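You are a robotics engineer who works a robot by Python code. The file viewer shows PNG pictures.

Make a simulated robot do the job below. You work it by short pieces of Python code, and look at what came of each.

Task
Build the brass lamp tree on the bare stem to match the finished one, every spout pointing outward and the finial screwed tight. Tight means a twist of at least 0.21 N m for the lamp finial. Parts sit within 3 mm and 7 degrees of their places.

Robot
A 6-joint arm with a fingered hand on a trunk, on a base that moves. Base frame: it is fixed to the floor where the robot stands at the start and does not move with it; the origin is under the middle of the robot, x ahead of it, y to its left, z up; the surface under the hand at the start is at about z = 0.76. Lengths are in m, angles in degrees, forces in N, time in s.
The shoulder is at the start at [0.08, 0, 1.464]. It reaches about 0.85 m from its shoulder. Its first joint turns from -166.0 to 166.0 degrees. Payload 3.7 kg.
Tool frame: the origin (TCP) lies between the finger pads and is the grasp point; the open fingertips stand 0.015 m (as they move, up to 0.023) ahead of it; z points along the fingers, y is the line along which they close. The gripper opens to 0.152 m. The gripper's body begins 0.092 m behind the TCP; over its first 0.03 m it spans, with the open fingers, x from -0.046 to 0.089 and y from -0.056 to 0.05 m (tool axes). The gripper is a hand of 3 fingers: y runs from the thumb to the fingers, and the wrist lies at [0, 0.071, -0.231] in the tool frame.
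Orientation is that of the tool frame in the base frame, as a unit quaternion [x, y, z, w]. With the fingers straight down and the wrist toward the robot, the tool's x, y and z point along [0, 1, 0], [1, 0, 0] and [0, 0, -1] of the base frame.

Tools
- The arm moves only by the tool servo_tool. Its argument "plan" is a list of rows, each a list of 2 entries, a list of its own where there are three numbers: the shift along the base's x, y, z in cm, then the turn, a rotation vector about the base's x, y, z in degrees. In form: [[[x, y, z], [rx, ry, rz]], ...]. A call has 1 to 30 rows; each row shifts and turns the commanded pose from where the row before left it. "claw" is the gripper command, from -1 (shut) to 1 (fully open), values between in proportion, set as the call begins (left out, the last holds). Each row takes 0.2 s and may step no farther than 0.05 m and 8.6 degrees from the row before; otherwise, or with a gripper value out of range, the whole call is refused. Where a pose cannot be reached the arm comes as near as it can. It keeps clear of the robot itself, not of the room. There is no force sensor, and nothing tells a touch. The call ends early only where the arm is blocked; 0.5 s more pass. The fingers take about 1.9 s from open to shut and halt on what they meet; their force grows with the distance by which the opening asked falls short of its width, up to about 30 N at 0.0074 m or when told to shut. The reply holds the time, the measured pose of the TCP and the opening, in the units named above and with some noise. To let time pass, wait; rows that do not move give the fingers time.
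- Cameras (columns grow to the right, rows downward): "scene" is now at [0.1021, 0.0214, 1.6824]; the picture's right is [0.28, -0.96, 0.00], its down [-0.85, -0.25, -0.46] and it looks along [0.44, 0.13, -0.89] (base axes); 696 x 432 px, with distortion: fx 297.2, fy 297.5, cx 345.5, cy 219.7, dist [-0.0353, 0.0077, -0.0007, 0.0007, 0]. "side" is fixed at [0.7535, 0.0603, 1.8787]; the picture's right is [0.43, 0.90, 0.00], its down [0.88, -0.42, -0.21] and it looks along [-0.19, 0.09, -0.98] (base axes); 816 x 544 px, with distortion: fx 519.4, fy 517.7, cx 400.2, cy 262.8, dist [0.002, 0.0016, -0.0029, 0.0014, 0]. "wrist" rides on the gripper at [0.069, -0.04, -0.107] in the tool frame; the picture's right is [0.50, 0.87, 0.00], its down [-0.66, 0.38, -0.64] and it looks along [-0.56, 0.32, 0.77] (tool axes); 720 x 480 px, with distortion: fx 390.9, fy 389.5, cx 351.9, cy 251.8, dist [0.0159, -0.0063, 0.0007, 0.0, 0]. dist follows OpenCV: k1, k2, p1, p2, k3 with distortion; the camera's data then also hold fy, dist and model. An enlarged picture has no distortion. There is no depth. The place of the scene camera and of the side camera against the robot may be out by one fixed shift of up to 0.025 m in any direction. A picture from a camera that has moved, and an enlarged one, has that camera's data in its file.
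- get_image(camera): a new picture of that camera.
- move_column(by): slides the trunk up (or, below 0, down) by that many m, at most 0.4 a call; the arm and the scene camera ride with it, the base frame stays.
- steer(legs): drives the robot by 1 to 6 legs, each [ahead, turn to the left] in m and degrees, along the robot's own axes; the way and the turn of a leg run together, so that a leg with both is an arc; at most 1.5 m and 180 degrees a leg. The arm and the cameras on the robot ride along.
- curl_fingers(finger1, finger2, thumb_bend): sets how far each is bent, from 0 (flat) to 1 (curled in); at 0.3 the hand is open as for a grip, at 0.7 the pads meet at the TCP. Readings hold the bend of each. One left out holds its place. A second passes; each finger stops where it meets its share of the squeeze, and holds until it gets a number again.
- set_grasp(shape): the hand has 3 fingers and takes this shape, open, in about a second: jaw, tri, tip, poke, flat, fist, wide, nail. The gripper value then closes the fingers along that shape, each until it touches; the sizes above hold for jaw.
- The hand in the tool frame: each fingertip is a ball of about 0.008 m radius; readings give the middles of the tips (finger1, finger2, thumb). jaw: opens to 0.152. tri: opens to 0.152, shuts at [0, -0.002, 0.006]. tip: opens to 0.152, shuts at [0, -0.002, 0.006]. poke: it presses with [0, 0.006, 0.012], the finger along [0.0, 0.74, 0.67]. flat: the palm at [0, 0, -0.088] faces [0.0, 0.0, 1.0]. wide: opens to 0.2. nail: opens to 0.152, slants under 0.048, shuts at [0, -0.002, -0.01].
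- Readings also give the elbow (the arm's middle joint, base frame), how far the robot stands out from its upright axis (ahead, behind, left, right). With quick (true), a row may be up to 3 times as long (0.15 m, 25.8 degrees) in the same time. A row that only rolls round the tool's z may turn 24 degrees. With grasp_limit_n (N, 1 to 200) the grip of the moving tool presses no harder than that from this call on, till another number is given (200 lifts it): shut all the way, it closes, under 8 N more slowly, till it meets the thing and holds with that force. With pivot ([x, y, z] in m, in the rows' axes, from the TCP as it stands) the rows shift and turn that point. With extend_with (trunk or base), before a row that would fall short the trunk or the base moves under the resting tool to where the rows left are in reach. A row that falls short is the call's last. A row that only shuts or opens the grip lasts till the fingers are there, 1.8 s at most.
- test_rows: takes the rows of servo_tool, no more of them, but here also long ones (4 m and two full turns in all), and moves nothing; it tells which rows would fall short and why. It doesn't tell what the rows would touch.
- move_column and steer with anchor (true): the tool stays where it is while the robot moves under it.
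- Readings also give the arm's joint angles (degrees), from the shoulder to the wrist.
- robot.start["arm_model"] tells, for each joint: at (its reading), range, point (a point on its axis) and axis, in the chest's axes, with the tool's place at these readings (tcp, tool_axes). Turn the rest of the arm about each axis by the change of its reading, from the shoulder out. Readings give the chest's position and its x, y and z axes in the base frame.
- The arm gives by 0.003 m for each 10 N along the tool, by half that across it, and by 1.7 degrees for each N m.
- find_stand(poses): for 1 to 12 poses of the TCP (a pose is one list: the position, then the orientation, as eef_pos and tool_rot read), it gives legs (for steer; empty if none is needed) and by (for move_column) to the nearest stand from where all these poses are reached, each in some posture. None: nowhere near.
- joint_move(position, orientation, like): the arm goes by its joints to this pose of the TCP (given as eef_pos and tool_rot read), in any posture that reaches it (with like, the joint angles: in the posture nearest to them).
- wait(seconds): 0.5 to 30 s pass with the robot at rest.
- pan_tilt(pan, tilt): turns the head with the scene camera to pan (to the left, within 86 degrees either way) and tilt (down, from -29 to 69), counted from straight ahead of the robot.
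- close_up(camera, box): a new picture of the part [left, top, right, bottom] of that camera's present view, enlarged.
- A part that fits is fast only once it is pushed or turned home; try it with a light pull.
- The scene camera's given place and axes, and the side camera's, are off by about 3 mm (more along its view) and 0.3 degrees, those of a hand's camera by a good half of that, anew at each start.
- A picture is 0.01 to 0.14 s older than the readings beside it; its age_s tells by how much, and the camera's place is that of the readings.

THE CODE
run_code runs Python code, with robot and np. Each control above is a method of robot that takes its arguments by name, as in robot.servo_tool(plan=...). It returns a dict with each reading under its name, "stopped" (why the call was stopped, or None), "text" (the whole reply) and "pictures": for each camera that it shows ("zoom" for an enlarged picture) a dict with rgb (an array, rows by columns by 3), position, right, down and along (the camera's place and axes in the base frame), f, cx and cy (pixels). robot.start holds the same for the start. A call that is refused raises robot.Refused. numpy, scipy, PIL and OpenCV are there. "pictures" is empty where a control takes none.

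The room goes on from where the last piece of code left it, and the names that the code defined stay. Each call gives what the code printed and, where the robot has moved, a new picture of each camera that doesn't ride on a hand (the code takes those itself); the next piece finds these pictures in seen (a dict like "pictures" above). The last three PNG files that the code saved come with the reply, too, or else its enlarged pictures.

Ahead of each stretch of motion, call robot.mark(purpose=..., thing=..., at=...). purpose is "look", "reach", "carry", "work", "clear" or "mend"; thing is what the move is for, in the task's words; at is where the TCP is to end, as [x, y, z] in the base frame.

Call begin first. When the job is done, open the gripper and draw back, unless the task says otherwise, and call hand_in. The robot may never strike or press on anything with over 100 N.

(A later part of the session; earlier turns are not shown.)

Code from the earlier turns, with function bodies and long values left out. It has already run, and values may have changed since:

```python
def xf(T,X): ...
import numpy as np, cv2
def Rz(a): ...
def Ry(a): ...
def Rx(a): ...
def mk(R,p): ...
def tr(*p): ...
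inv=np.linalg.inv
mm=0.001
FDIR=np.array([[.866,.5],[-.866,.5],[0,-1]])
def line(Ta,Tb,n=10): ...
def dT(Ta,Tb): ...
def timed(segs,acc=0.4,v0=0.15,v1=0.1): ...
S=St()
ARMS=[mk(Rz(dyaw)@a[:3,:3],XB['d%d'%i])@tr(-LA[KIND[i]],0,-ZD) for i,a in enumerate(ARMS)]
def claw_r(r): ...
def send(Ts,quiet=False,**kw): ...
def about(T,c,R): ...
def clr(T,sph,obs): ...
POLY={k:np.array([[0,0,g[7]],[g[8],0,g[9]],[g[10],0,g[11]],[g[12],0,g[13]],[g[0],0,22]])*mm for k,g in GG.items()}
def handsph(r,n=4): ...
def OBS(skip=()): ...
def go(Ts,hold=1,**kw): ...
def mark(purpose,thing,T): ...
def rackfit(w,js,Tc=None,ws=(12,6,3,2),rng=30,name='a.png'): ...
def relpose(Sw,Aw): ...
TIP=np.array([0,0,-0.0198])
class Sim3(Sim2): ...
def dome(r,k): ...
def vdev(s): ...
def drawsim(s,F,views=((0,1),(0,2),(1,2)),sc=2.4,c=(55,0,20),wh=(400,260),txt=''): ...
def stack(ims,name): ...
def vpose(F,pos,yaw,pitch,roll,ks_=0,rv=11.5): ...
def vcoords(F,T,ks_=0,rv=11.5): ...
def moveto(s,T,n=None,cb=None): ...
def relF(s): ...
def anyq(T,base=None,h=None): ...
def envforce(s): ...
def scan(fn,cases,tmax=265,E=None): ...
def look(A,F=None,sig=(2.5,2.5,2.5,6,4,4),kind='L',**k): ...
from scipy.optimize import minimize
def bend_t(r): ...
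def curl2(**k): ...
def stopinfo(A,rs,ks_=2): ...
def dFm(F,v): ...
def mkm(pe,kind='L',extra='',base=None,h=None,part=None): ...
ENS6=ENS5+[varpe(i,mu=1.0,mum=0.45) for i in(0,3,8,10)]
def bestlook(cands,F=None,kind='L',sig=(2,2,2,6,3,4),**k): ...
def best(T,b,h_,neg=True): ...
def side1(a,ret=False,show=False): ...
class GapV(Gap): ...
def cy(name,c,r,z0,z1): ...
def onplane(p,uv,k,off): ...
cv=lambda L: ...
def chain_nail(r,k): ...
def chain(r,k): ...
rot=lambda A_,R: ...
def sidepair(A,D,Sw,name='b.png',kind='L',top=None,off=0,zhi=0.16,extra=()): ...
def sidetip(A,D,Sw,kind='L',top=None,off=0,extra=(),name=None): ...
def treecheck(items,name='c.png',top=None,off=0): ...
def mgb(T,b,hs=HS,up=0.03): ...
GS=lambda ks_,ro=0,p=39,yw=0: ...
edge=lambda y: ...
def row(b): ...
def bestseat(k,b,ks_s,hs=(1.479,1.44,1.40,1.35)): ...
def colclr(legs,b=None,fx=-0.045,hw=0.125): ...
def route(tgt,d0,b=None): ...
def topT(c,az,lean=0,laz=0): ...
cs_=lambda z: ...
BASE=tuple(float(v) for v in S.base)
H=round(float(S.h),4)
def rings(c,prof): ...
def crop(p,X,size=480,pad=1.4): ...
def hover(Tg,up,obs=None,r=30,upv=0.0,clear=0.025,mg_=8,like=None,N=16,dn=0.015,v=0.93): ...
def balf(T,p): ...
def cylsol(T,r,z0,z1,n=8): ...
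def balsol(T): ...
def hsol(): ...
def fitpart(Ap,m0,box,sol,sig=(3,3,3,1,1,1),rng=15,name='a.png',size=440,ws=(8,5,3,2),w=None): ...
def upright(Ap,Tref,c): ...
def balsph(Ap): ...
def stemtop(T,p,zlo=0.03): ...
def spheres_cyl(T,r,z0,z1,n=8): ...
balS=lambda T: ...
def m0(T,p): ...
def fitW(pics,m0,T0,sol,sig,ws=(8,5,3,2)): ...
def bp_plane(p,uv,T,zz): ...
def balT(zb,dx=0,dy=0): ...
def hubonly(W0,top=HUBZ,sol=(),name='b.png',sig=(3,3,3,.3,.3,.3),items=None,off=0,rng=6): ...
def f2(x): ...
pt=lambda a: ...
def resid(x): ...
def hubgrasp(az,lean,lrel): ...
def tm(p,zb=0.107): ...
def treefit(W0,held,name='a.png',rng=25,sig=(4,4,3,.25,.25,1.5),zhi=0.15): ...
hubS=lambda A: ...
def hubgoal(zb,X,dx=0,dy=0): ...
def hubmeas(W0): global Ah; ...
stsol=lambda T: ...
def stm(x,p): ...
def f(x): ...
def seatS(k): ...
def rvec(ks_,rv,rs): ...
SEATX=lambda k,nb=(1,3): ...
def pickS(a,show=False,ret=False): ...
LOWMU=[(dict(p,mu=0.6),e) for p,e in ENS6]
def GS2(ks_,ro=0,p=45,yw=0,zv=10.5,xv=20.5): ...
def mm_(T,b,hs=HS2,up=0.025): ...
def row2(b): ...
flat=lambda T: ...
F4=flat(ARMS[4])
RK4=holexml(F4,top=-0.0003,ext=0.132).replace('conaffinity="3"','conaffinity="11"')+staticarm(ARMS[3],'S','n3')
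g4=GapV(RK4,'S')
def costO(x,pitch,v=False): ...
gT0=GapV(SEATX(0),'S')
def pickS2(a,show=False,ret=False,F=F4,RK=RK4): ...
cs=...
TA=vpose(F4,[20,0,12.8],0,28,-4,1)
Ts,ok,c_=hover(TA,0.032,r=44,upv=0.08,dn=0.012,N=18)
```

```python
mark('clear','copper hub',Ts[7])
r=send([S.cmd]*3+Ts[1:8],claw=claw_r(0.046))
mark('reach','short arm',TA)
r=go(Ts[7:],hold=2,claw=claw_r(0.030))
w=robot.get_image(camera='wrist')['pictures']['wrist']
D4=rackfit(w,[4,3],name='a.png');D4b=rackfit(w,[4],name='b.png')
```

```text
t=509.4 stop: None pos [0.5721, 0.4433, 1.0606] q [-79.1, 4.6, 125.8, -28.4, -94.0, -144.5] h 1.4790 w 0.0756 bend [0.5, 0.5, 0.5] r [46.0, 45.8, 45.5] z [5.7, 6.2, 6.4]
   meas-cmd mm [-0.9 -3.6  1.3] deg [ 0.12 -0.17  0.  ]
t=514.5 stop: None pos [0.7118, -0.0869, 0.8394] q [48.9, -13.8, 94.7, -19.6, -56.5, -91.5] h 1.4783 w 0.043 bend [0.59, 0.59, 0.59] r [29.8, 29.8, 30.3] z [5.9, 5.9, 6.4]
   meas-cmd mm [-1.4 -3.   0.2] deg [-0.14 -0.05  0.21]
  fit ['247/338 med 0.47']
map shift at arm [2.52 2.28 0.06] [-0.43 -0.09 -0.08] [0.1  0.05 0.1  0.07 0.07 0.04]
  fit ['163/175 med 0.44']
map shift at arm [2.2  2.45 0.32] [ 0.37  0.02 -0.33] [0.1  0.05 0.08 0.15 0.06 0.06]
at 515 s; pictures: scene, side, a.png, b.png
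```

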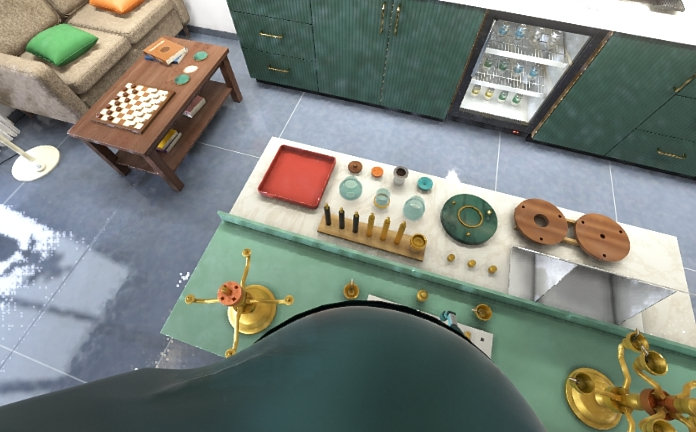

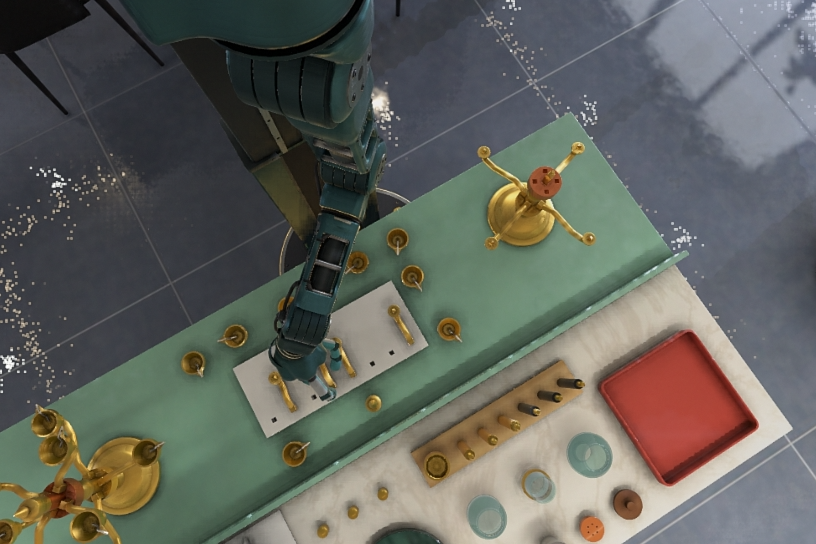

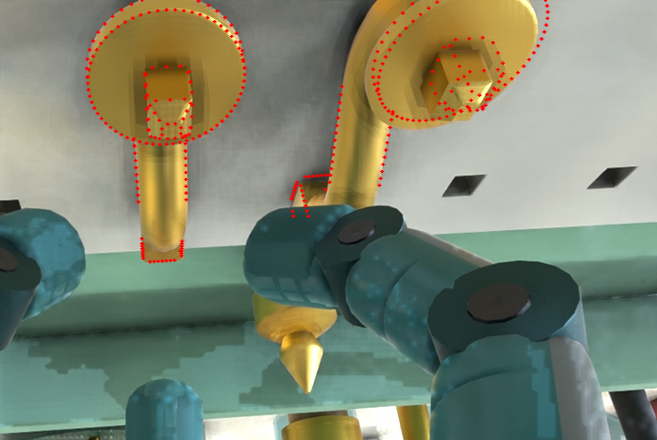

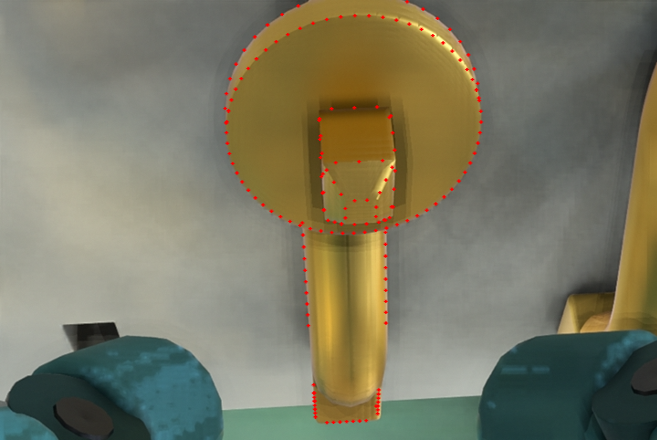

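```python
FN=['finger1','finger2','thumb_bend']
def setf(rr_):
    curl2(**{FN[k]:(0.70 if v is None else bend_t(v)) for k,v in enumerate(rr_)})
Fm_=flat(D4b@ARMS[4]);TA=vpose(Fm_,[20,0,12.8],0,28,-4,1)
print(clr(Fm_@GS2(1,-10,41,0,8.5),handsph(0.02),[o for o in OBS() if o[0][:2] not in('a4','a3','ra')]))
setf([18.3,30,18.3])
r=go(timed([(line(S.cmd,tr(0,0,0.013)@TA),0.15)],acc=0.1,v0=0.08,v1=0.05),hold=2,grasp_limit_n=8)
A=look(inv(S.cmd)@Fm_,Fm_,sig=(1.5,1.5,1.5,1.5,1.5,1.5),kind='S',tenon=None);stopinfo(A,(30,),1)
```

```text
(np.float64(20.4), 'table')
t=515.4 stop: None pos [0.7118, -0.0868, 0.8397] q [48.8, -13.8, 94.8, -19.7, -56.6, -91.5] h 1.4783 w 0.0168 bend [0.65, 0.59, 0.65] r [19.4, 29.1, 17.9] z [6.2, 5.8, 6.8]
[[0.0171, 0.0091, 0.0062], [-0.0254, 0.0142, 0.0058], [-0.0002, -0.0179, 0.0068]] meas-cmd [-1.4 -2.9  0.5]
t=516.7 stop: None pos [0.7138, -0.0824, 0.8214] q [47.6, -12.9, 89.8, -21.5, -53.3, -87.8] h 1.4783 w 0.0163 bend [0.65, 0.59, 0.65] r [17.6, 29.1, 17.9] z [5.4, 5.8, 6.8]
   meas-cmd mm [-1.6 -1.   0.9] deg [-0.22  0.04 -0.11]
  fit ['111/124 med 0.49', '162/166 med 0.30']
tube (y,z) at x=-15,0,15: [8.64, 10.68] [-0.71, 11.2] [-10.07, 11.71] hump x 5.8 tenon end [ 7.06 -8.15 58.1 ]
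in F [29.   0.4 22.6  0.2  1.  -0.3] tip [ -0.5   0.  -20.2] sd [0.1 0.  0.1 0.1 0.  0. ]
stop dome in arm frame [(30, [-14.8, 0.6, 43.9])] V tips [[22.4, -16.0, 29.0], [22.1, 14.9, 25.7]] stop tip [-11.3   1.   44.7]
at 517 s; pictures: scene, side, a.png
```

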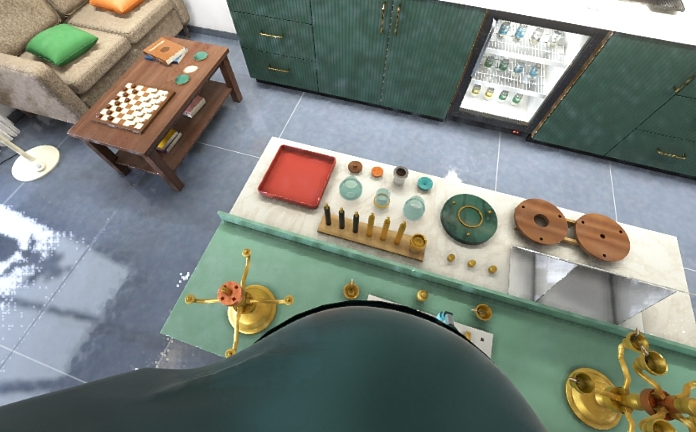

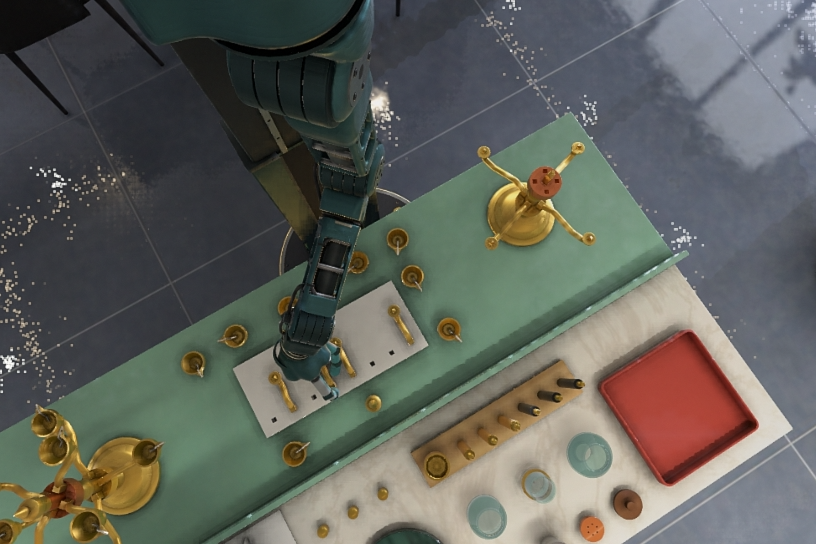

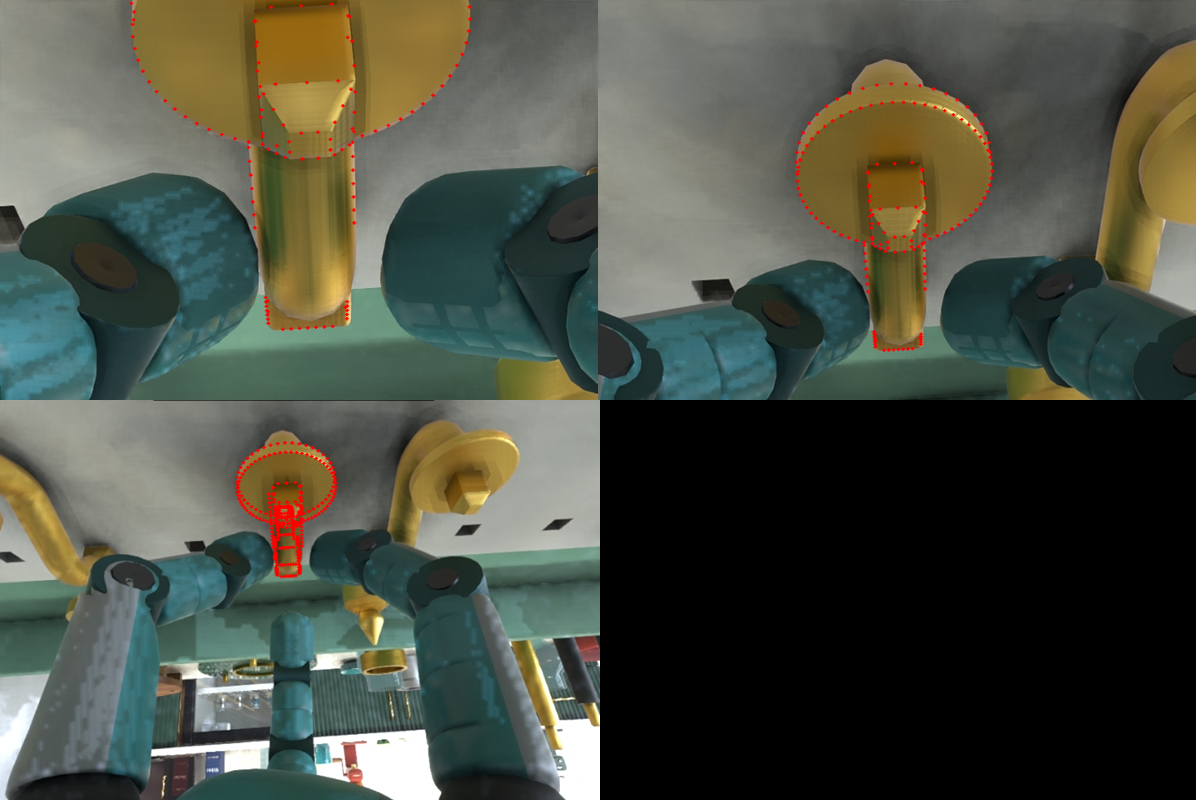

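```python
Fm_=flat(S.cmd@A)@tr(0,0,0.0002);TA=vpose(Fm_,[20,0.9,12.8],0,28,-4,1);print(dT(S.cmd,TA),(inv(Fm_)[:3,:3]@dT(S.cmd,TA)[0]*1000).round(1))
Tm_=dFm(Fm_,[0,1.2,-3])@S.cmd
r=go([S.cmd,Tm_]+line(Tm_,TA,3)[1:],hold=1)
A=look(inv(S.cmd)@Fm_,Fm_,sig=(1.5,1.5,1.5,1.5,1.5,1.5),kind='S',tenon=None,search=False);stopinfo(A,(30,),1)
if abs(xf(inv(A),S.tips[[0,2]])[:,1].mean())<0.002:
    setf([None,30,None])
    A=look(A,Fm_,sig=(1.5,1.5,2,2,2,2),kind='S',tenon=None);stopinfo(A,(30,),1)
```

```text
(array([ 0.0002, -0.0011, -0.0132]), array([-0. ,  0. ,  0.2])) [ -0.2   1.1 -13.2]
t=517.9 stop: None pos [0.7146, -0.0846, 0.8076] q [47.9, -11.8, 85.7, -22.2, -50.5, -86.7] h 1.4783 w 0.0162 bend [0.65, 0.59, 0.65] r [17.6, 29.1, 17.9] z [5.4, 5.8, 6.8]
   meas-cmd mm [-1.1 -2.1  0.3] deg [-0.22  0.04 -0.31]
  fit ['47/131 med 0.47', '66/139 med 0.53']
tube (y,z) at x=-15,0,15: [11.17, 0.91] [1.78, 0.49] [-7.61, 0.07] hump x 2.4 tenon end [ 5.59 -5.05 46.89]
in F [29.4 -0.2 22.5  0.2 -2.   0.1] tip [  2.3  -0.2 -21.9] sd [0.2 0.1 0.3 0.2 0.2 0.1]
stop dome in arm frame [(30, [-14.5, 2.2, 33.3])] V tips [[21.7, -14.5, 16.7], [21.3, 16.4, 13.1]] stop tip [-11.    2.7  34. ]
t=519.2 stop: None pos [0.7141, -0.0846, 0.8073] q [47.9, -11.8, 85.7, -22.2, -50.5, -86.7] h 1.4783 w 0.0048 bend [0.67, 0.59, 0.7] r [13.2, 29.1, 10.5] z [8.9, 5.8, 7.3]
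[[0.0114, 0.0066, 0.0089], [-0.0254, 0.0142, 0.0058], [0.0002, -0.0105, 0.0073]] meas-cmd [-1.6 -2.1  0. ]
  fit ['104/131 med 0.40', '133/141 med 0.29']
tube (y,z) at x=-15,0,15: [12.04, -1.74] [2.53, -0.96] [-6.97, -0.18] hump x 1.3 tenon end [ 1.69 -2.16 45.82]
in F [28.6 -0.7 23.8  0.2  1.9  0.3] tip [ -1.5  -0.6 -18.7] sd [0.1 0.  0.1 0.1 0.1 0. ]
stop dome in arm frame [(30, [-14.2, 2.8, 29.1])] V tips [[19.8, -10.1, 12.4], [19.6, 10.4, 12.8]] stop tip [-10.8   3.2  30. ]
at 519 s; pictures: scene, side, a.png
```

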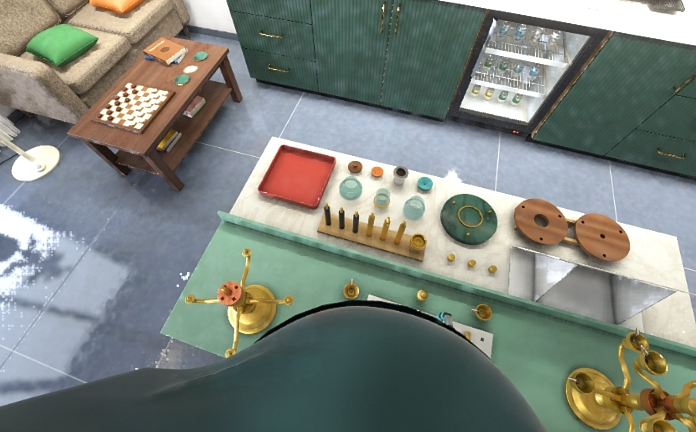

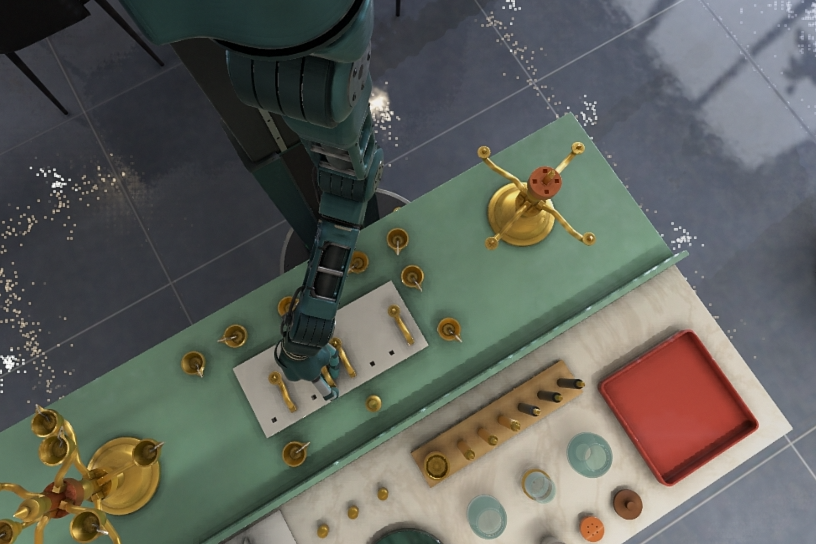

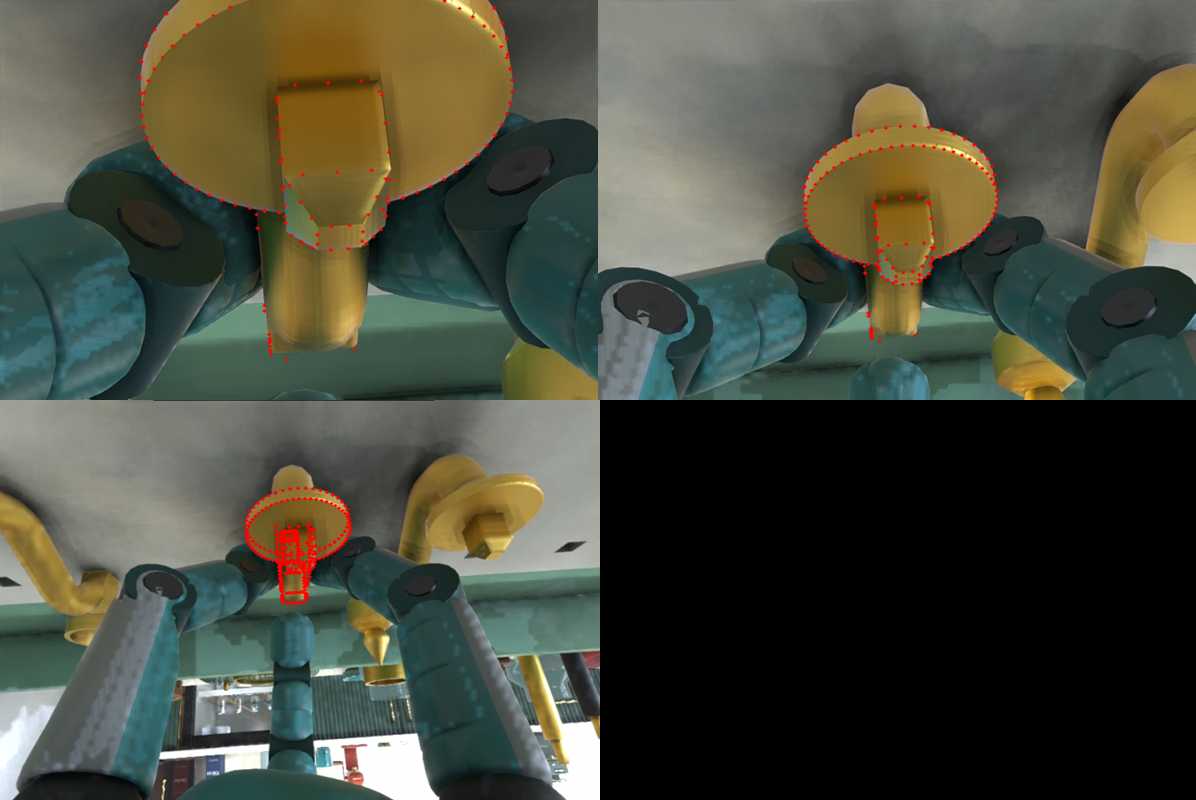

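```python
Fa=Fm_@tr(-0.0005,-0.0005,0)
G=GS2(1,-10,40,0,8.5);T1=tr(0,0,0.0035)@Fa@tr(0,0.0004,0)@G;print(best(T1,BASE,H),dT(S.cmd,T1))
mark('carry','short arm',seatS(0)@G)
r=go(timed([(line(S.cmd,T1),0.3)],acc=0.1,v0=0.1,v1=0.08),hold=2)
A=bestlook([inv(S.cmd)@tr(0,0,0.002)@Fa@Ry4(1.5) if 'Ry4' in globals() else inv(S.cmd)@tr(0,0,0.002)@Fa@mk(Ry(1.5),[0,0,0]),inv(S.cmd)@tr(0,0,0.0035)@Fa,inv(S.cmd)@Fa@mk(Ry(1.0),[0,0,0])],Fm_,kind='S',sig=(1.5,1.5,2,2,2,2),tenon=None);stopinfo(A,(22,20,18),1)
```

```text
(np.float64(53.39572885232551), array([  61.3451,  -12.6043,   82.0044,    0.5451,  -40.8086, -106.4834])) (array([-0.0023,  0.002 , -0.0007]), array([  6.7345, -11.5054,  -1.4631]))
t=521.1 stop: None pos [0.7127, -0.0843, 0.8074] q [61.8, -12.4, 82.2, 0.8, -41.2, -107.1] h 1.4777 w 0.0011 bend [0.68, 0.59, 0.71] r [12.2, 29.1, 6.7] z [7.6, 5.8, 5.2]
   meas-cmd mm [-0.7 -3.8  0.8] deg [-0.01  0.05  0.01]
[(147, [(61, 96), (120, 134)]), (147, [(61, 96), (120, 134)]), (147, [(61, 96), (120, 134)])]
  fit ['80/112 med 0.25', '122/135 med 0.27']
tube (y,z) at x=-15,0,15: [17.0, 1.97] [5.74, -2.18] [-5.53, -6.32] hump x -1.4 tenon end [ 4.13 -9.55 41.8 ]
in F [27.8 -5.2 27.9 -0.4 -0.5  5.1] tip [ -0.6  -1.2 -15.6] sd [0.2 0.1 0.1 0.1 0.1 0.1]
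stop dome in arm frame [(22, [-2.6, 6.1, 26.5]), (20, [-1.1, 5.7, 25.3]), (18, [0.5, 5.4, 24.0])] V tips [[20.5, -9.0, 11.2], [20.1, 7.8, 10.2]] stop tip [-5.1  7.8 31.6]
at 521 s; pictures: scene, side, a.png
```

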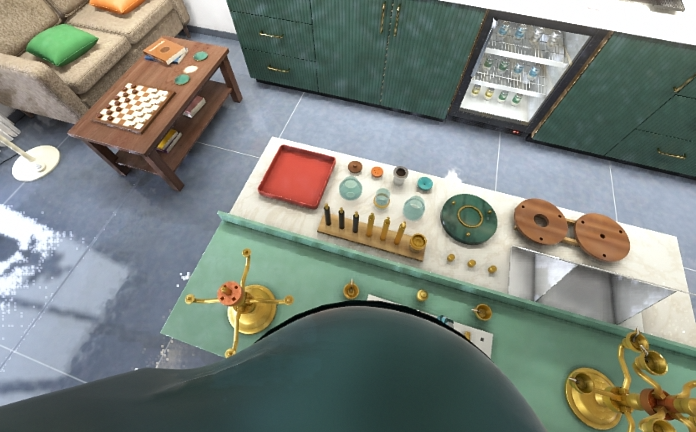

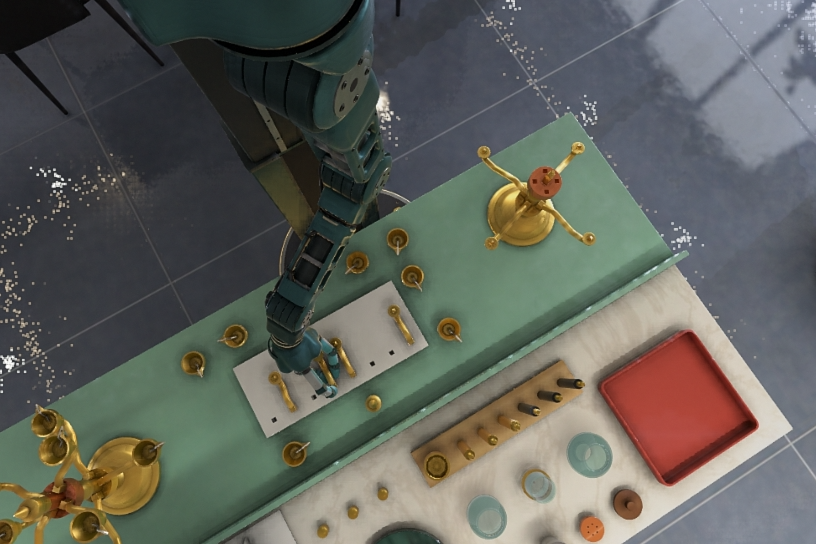

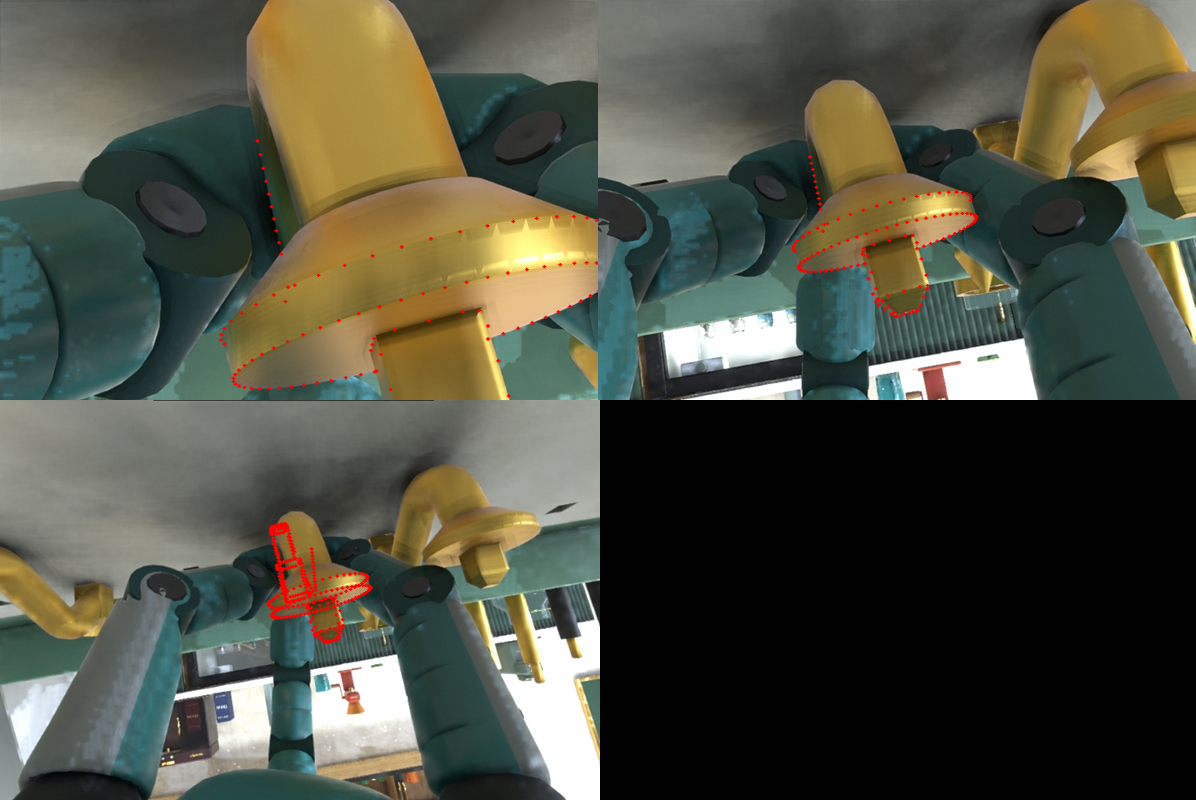

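```python
Aw=S.cmd@A;vc=xf(Aw,[0.020,0,0.014])[0];R_=Fm_[:3,:3]
T1=dFm(Fm_,[0,1.5,0])@about(S.cmd,vc,R_@Rz(8)@Rx(2)@R_.T);print(best(T1,BASE,H)[0],g4(F4@inv(Fm_@tr(0,-.0012,0))@T1,[12,29,7],('n3','h')))
r=go(timed([(line(S.cmd,T1),0.3)],acc=0.1,v0=0.1,v1=0.08),hold=2)
A=bestlook([inv(S.cmd)@Aw,inv(S.cmd)@about(Aw,xf(Aw,TIP)[0],R_@Rx(-3)@R_.T),inv(S.cmd)@about(Aw,xf(Aw,TIP)[0],R_@Rz(4)@Rx(-2)@R_.T)],Fm_,kind='S',sig=(1.5,1.5,2,3,3,3),tenon=None);stopinfo(A,(22,20,18),1)
```

```text
50.7923824720846 {'h': 3.6, 'n3': 1.0}
t=522.6 stop: None pos [0.7125, -0.0834, 0.8076] q [64.1, -11.1, 80.6, 7.5, -39.6, -121.7] h 1.4786 w 0.0006 bend [0.68, 0.59, 0.71] r [12.2, 29.1, 5.5] z [7.6, 5.8, 5.3]
   meas-cmd mm [-1.4 -1.5  0.9] deg [-0.22 -0.02  0.  ]
[(174, [(71, 94), (130, 146)]), (174, [(71, 94), (130, 146)]), (158, [(61, 96), (133, 150)])]
  fit ['66/97 med 0.37', '134/146 med 0.26']
tube (y,z) at x=-15,0,15: [14.61, 0.81] [6.08, -2.64] [-2.45, -6.09] hump x -2.2 tenon end [ 3.31 -9.68 41.19]
in F [27.4 -4.1 28.7  0.5 -0.3  4.9] tip [ -1.2  -0.6 -14.7] sd [0.2 0.  0.1 0.1 0.1 0.1]
stop dome in arm frame [(22, [-2.6, 3.2, 26.0]), (20, [-1.0, 3.2, 24.7]), (18, [0.5, 3.1, 23.4])] V tips [[22.0, -8.3, 10.0], [19.2, 7.2, 10.1]] stop tip [-5.3  4.5 31.2]
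at 523 s; pictures: scene, side, a.png
```

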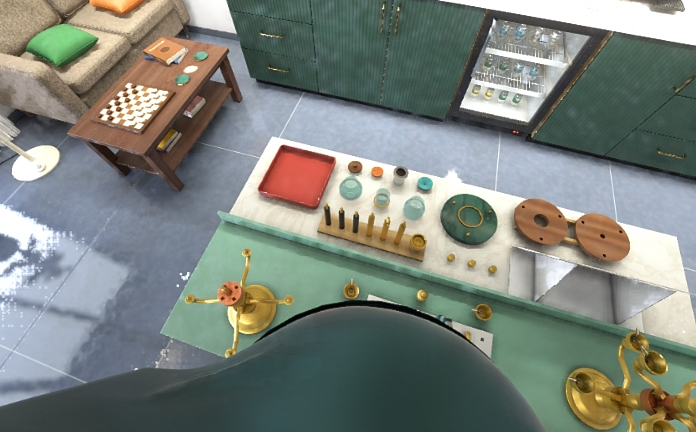

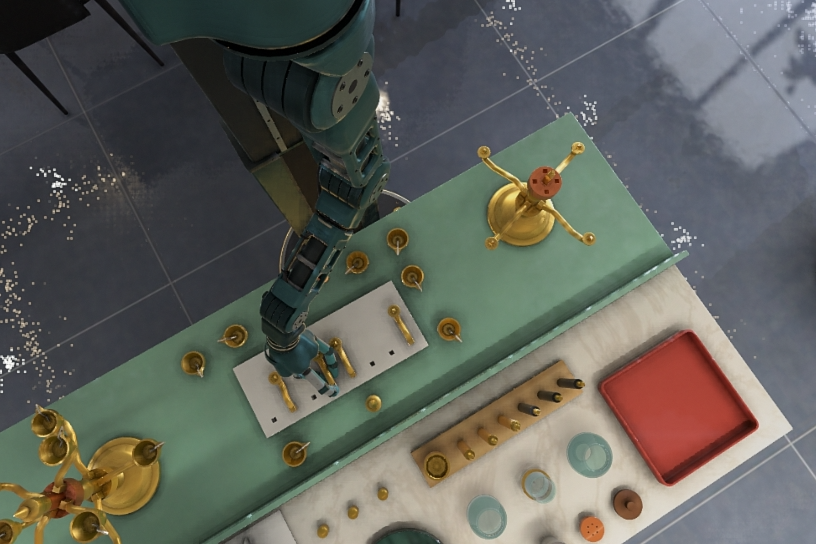

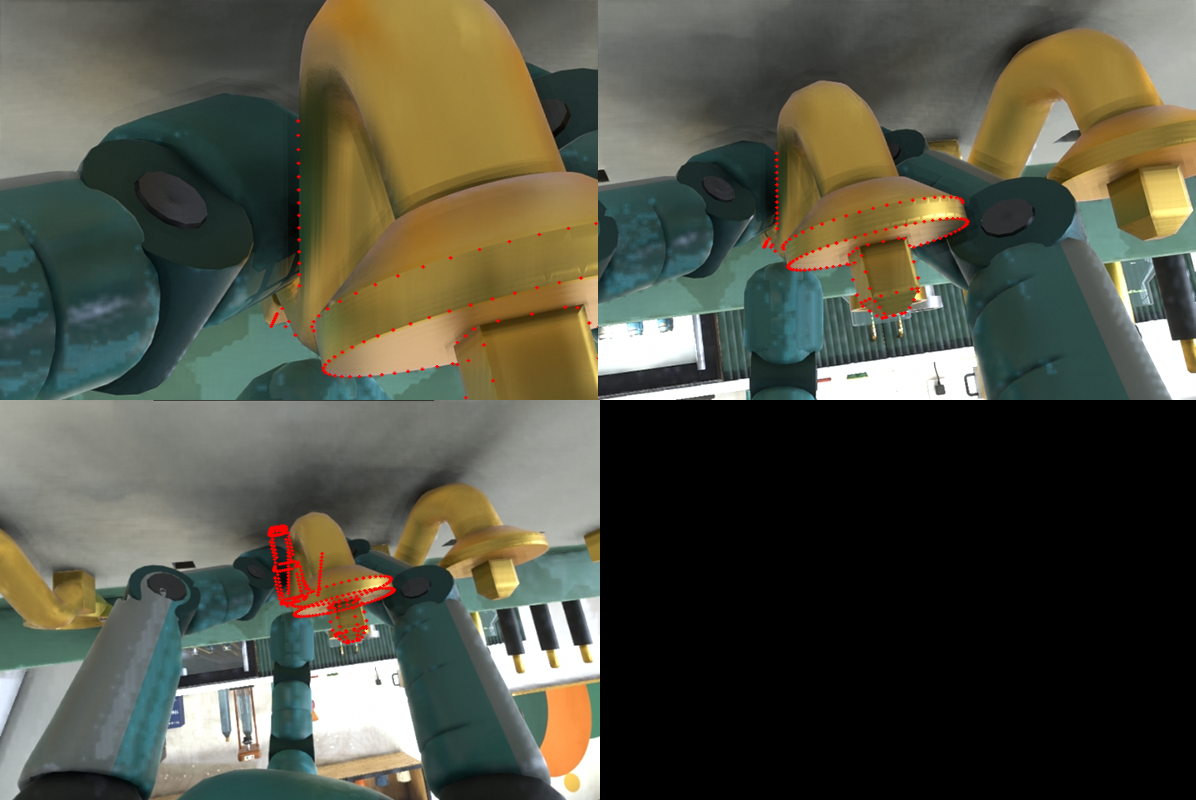

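```python
setf([None,20.5,None])
A=bestlook([A,A@about(np.eye(4),np.array([.02,0,.014]),Ry(-3))],Fm_,kind='S',sig=(1.5,1.5,2,3,3,3),tenon=None);stopinfo(A,(S.rt[1]*1000,),1)
```

```text
t=523.8 stop: None pos [0.7132, -0.0836, 0.8062] q [64.0, -11.1, 80.5, 7.6, -39.6, -121.7] h 1.4786 w 0.0 bend [0.7, 0.63, 0.7] r [7.6, 21.9, 7.6] z [6.1, 6.7, 6.6]
[[0.0067, 0.0036, 0.0061], [-0.0193, 0.0103, 0.0067], [0.0002, -0.0076, 0.0066]] meas-cmd [-0.7 -1.7 -0.5]
[(183, [(79, 96), (126, 141)]), (181, [(79, 96), (125, 141)])]
  fit ['77/92 med 0.37', '130/141 med 0.29']
tube (y,z) at x=-15,0,15: [9.27, -2.2] [2.07, -5.11] [-5.13, -8.03] hump x -4.2 tenon end [ 3.   -9.29 40.05]
in F [28.1 -0.2 29.8 -0.8  0.2 -1.1] tip [ -0.8  -0.6 -13.5] sd [0.1 0.  0.1 0.1 0.1 0. ]
stop dome in arm frame [(np.float64(21.876471379086713), [-3.2, -1.7, 24.8])] V tips [[20.4, -6.5, 9.8], [18.1, 6.1, 7.9]] stop tip [-1.1 -0.6 24.8]
at 524 s; pictures: scene, side, a.png
```

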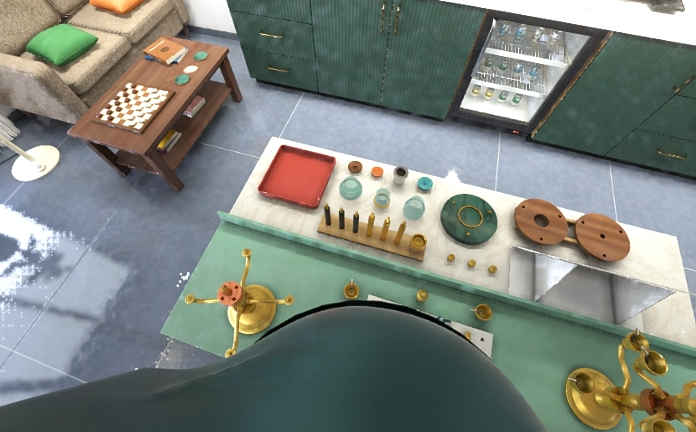

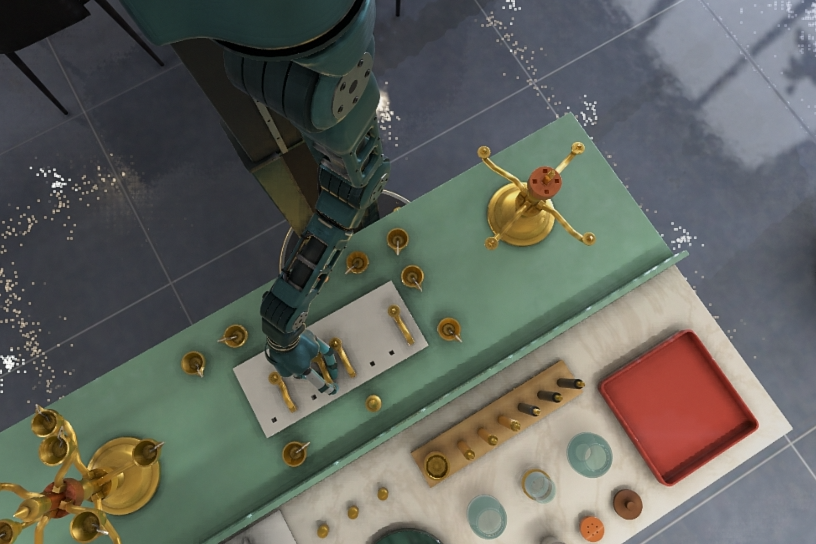

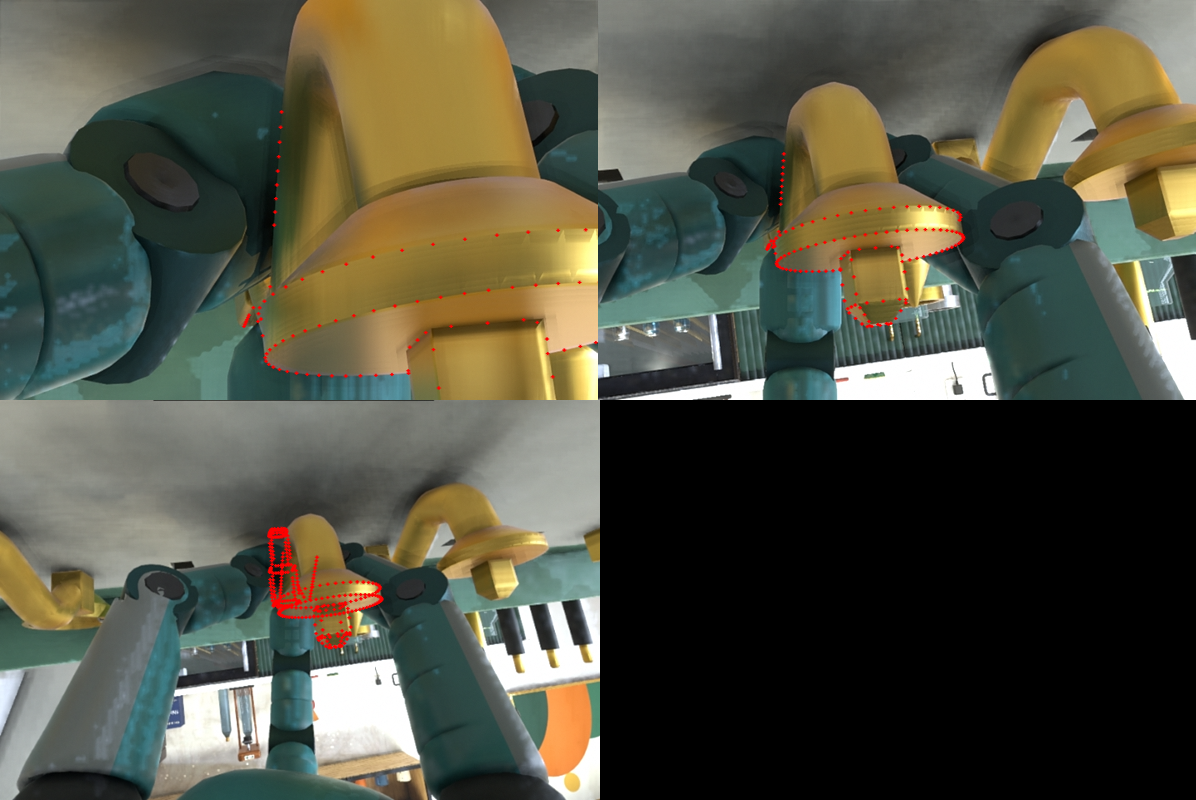

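```python
A_prev=A.copy();Aw=S.cmd@A;T=about(S.cmd,xf(Aw,[0,0,-0.01])[0],R_@Ry(-1.5)@R_.T)
r=go(timed([(line(S.cmd,tr(0,0,0.007)@T,3),0.1),(line(tr(0,0,0.007)@T,tr(0,0,0.021)@T),0.13)],acc=0.05,v0=0.04,v1=0.04),hold=2)
rotA=lambda A_,R:A_@about(np.eye(4),np.array([.02,0,.016]),R)
A=bestlook([A,rotA(A,Ry(4)),rotA(A,Rx(-6)),rotA(A,Rx(6))],Fm_,kind='S',sig=(1.5,1.5,2,4,3,3));stopinfo(A,(S.rt[1]*1000,),1);print('change',relpose(A_prev,A).round(1),vcoords(np.eye(4),inv(A),1))
for k in (0,3):
    g_=GapV(SEATX(k),'S');T=seatS(k)@inv(A);print(k,[(h,int(best(T,BASE,h)[0]),int(best(tr(0,0,.025)@T,BASE,h)[0])) for h in (1.479,1.46,1.44)],[g_(tr(0,0,u)@T,S.rt*1000,('ns','ns2')) for u in (0,.005,.01)])
```

```text
t=525.3 stop: None pos [0.7128, -0.0843, 0.8301] q [62.9, -12.5, 87.8, 4.6, -46.0, -118.6] h 1.4786 w 0.0 bend [0.69, 0.62, 0.7] r [10.2, 21.9, 7.0] z [5.9, 6.7, 5.8]
   meas-cmd mm [-1.8 -2.4  1.8] deg [-0.11 -0.17  0.02]
[(207, [(89, 121), (154, 173)]), (207, [(89, 121), (154, 173)]), (207, [(89, 121), (154, 173)]), (207, [(89, 121), (154, 173)])]
  fit ['89/121 med 0.43', '150/173 med 0.35']
tube (y,z) at x=-15,0,15: [10.33, -1.98] [3.16, -4.81] [-4.0, -7.64] hump x -3.4 tenon end [  2.77 -10.14  39.84]
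in F [27.6 -1.4 51.3 -2.1 -1.   0.9] tip [-0.3  0.3  7.4] sd [0.1 0.  0.  0.1 0.  0. ]
stop dome in arm frame [(np.float64(21.876471379086713), [-3.6, -1.1, 24.9])] V tips [[21.9, -7.7, 9.6], [18.1, 6.2, 8.6]] stop tip [-1.4  0.  24.9]
change [ 0.2  0.2 -0.1  2.   0.2 -1.2] [20.1  0.3  6.  10.  39.7 -8.9]
0 [(1.479, 4, 11), (1.46, 13, 7), (1.44, 8, 3)] [{'ns': -2.3, 'ns2': 0.4}, {'ns': -1.6, 'ns2': 0.7}, {'ns': -0.8, 'ns2': 1.3}]
3 [(1.479, 13, 15), (1.46, 15, 17), (1.44, 16, 14)] [{'ns': -2.3, 'ns2': 0.4}, {'ns': -1.6, 'ns2': 0.7}, {'ns': -0.8, 'ns2': 1.3}]
at 525 s; pictures: scene, side, a.png
```

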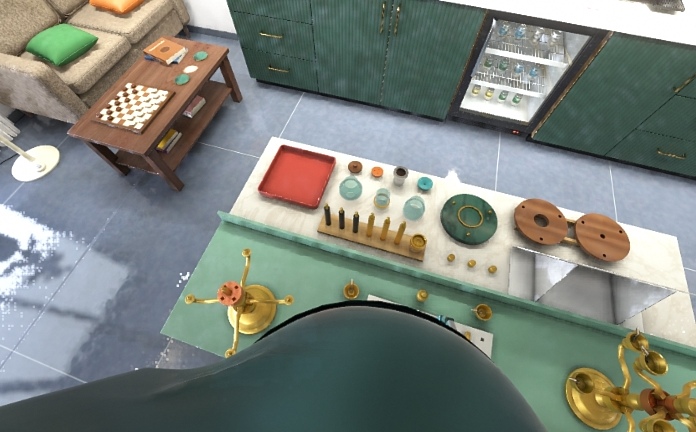

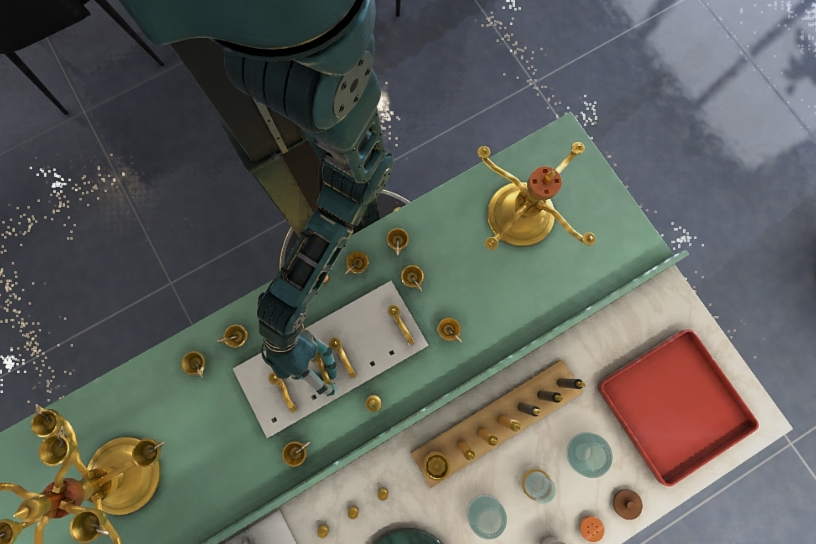

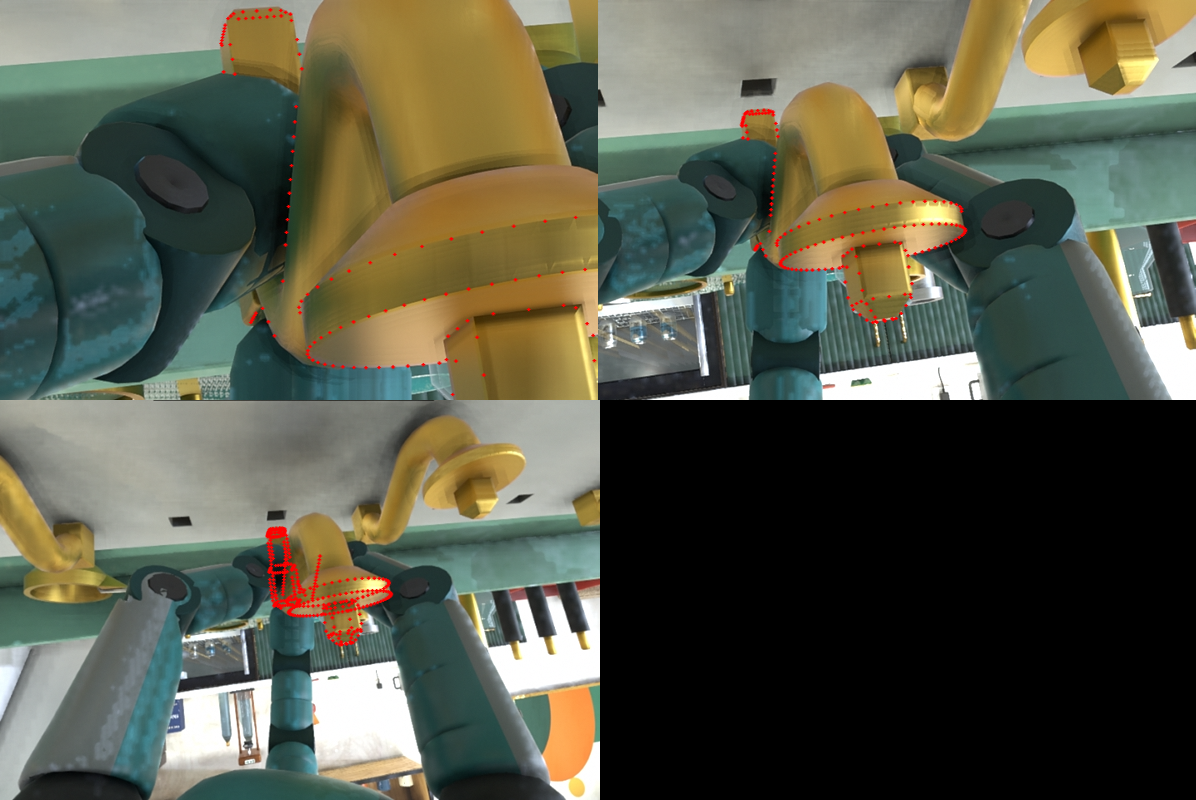

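```python
g3_=GapV(SEATX(3),'S')
def stopsim(a,show=False):
    pe,(rs,rv),nz=a;p,e=pe;m=mkm(pe,'S','');Aw_=S.cmd@A@tr(nz*0.5*mm,nz*0.3*mm,0.0008)
    s=Sim3(m,anyq(S.cmd),[8.7,23,8.0],Aw=Aw_).setup(e['cfg']);s.Tc=S.cmd;s.F=S.cmd@A;s.curl([rv,22.5,rv],0.5,8);A0=inv(s.tool())@s.bT('part');r0=(s.tips()[:,:2]*FDIR).sum(1)
    s.curl([rv,rs,rv],0.8,8);A1=inv(s.tool())@s.bT('part');r1=(s.tips()[:,:2]*FDIR).sum(1);d=relpose(A0,A1)
    for v in ([0.03,0.02,0.0],[-0.03,0.02,0.01],[0,-0.04,0.0]): moveto(s,tr(v)@s.Tc,2)
    s.step(0.3);d2=relpose(A1,inv(s.tool())@s.bT('part'));ok=np.abs(d[:3]).max()<8
    c0=g3_(seatS(3)@inv(A0),r0,('ns',))['ns'];c1=g3_(seatS(3)@inv(A1),r1,('ns',))['ns']
    return np.r_[ok,ok and np.abs(d2[3:]).max()<3,abs(d[3])<6,c1>0,relpose(A,A0)[[2,4]],r1,d,c0,c1]
for E in (ENS6,LOWMU): scan(stopsim,[(20,8.5),(19,8.5),(18,8.5),(17,8.5)],E=E);print()
```

```text
(20, 8.5) ok [12, 12, 12, 0] med [-0.2, 6.5, 9.0, 19.1, 8.6, 1.0, 0.3, -1.2, 1.2, -2.5, 0.0, -4.8, -2.1]
(19, 8.5) ok [12, 12, 12, 0] med [-0.2, 6.5, 9.1, 18.4, 8.7, 1.4, 0.3, -1.5, 1.4, -3.6, 0.0, -4.8, -1.2]
(18, 8.5) ok [12, 12, 12, 1] med [-0.2, 6.5, 9.2, 17.9, 8.7, 1.9, 0.3, -1.9, 1.6, -4.7, 0.1, -4.8, -0.6]
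(17, 8.5) ok [12, 12, 12, 5] med [-0.2, 6.5, 9.3, 17.2, 8.8, 2.3, 0.1, -2.3, 1.3, -5.6, 0.3, -4.8, -0.2]

(20, 8.5) ok [12, 12, 12, 0] med [-0.3, 7.9, 9.0, 19.6, 8.8, 1.0, 0.5, -1.1, 2.1, -2.7, 0.5, -5.8, -3.0]
(19, 8.5) ok [12, 12, 12, 0] med [-0.3, 7.9, 9.0, 18.9, 8.9, 1.4, 0.7, -1.5, 2.8, -3.6, 0.6, -5.8, -1.9]
(18, 8.5) ok [12, 12, 12, 2] med [-0.3, 7.9, 9.1, 18.0, 9.0, 1.8, 0.8, -1.9, 3.4, -4.7, 0.7, -5.8, -0.8]
(17, 8.5) ok [12, 12, 12, 5] med [-0.3, 7.9, 9.1, 17.3, 9.1, 2.2, 0.9, -2.3, 3.7, -5.6, 0.9, -5.8, -0.0]
at 525 s; pictures: none, as the robot has not moved
```

```python
A_prev=A.copy()
setf([None,17.5,None])
A=bestlook([rotA(A,Ry(-4)),A,rotA(A,Ry(-8)),rotA(A,Ry(-4)@Rx(4))],Fm_,kind='S',sig=(1.5,1.5,2,4,3,3));stopinfo(A,(S.rt[1]*1000,),1);print('change',relpose(A_prev,A).round(1),vcoords(np.eye(4),inv(A),1))
for k in (0,3):
    T=seatS(k)@inv(A);print(k,[(h,int(best(T,BASE,h)[0]),int(best(tr(0,0,.025)@T,BASE,h)[0])) for h in (1.479,1.46,1.44)],[g3_(tr(0,0,u)@seatS(3)@inv(A),S.rt*1000,('ns','ns2')) for u in (0,.005,.01)])
```

```text
t=526.6 stop: None pos [0.7129, -0.0843, 0.8301] q [62.9, -12.5, 87.8, 4.6, -46.0, -118.6] h 1.4786 w 0.0014 bend [0.69, 0.62, 0.7] r [10.3, 22.7, 8.8] z [6.5, 6.9, 6.7]
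[[0.0093, 0.0044, 0.0065], [-0.0198, 0.011, 0.0069], [0.0007, -0.0088, 0.0067]] meas-cmd [-1.7 -2.4  1.8]
[(224, [(111, 147), (148, 162)]), (51, [(48, 119), (92, 148)]), (6, [(46, 139), (82, 163)]), (-27, [(11, 89), (63, 129)])]
  fit ['116/149 med 0.54', '148/162 med 0.42']
tube (y,z) at x=-15,0,15: [10.78, -2.16] [1.62, -2.79] [-7.55, -3.42] hump x -1.9 tenon end [ -3.37 -11.26  41.99]
in F [28.4 -0.3 47.1  0.2  7.7  5.5] tip [-5.9  3.7  8.1] sd [0.1 0.1 0.  0.1 0.  0.1]
stop dome in arm frame [(np.float64(22.6503863101714), [-5.4, -0.9, 24.6])] V tips [[22.4, -9.5, 13.0], [19.8, 5.5, 9.2]] stop tip [-3.4 -0.2 24.8]
change [-2.6  1.8  0.4  4.5  8.9  1.8] [ 21.5  -1.6   9.1   6.5  31.4 -14.6]
0 [(1.479, 14, 9), (1.46, 10, 5), (1.44, 6, 2)] [{'ns': -5.4, 'ns2': -3.9}, {'ns': -4.2, 'ns2': -3.6}, {'ns': -2.8, 'ns2': -2.6}]
3 [(1.479, 19, 17), (1.46, 18, 13), (1.44, 14, 9)] [{'ns': -5.4, 'ns2': -3.9}, {'ns': -4.2, 'ns2': -3.6}, {'ns': -2.8, 'ns2': -2.6}]
at 527 s; pictures: scene, side, a.png
```

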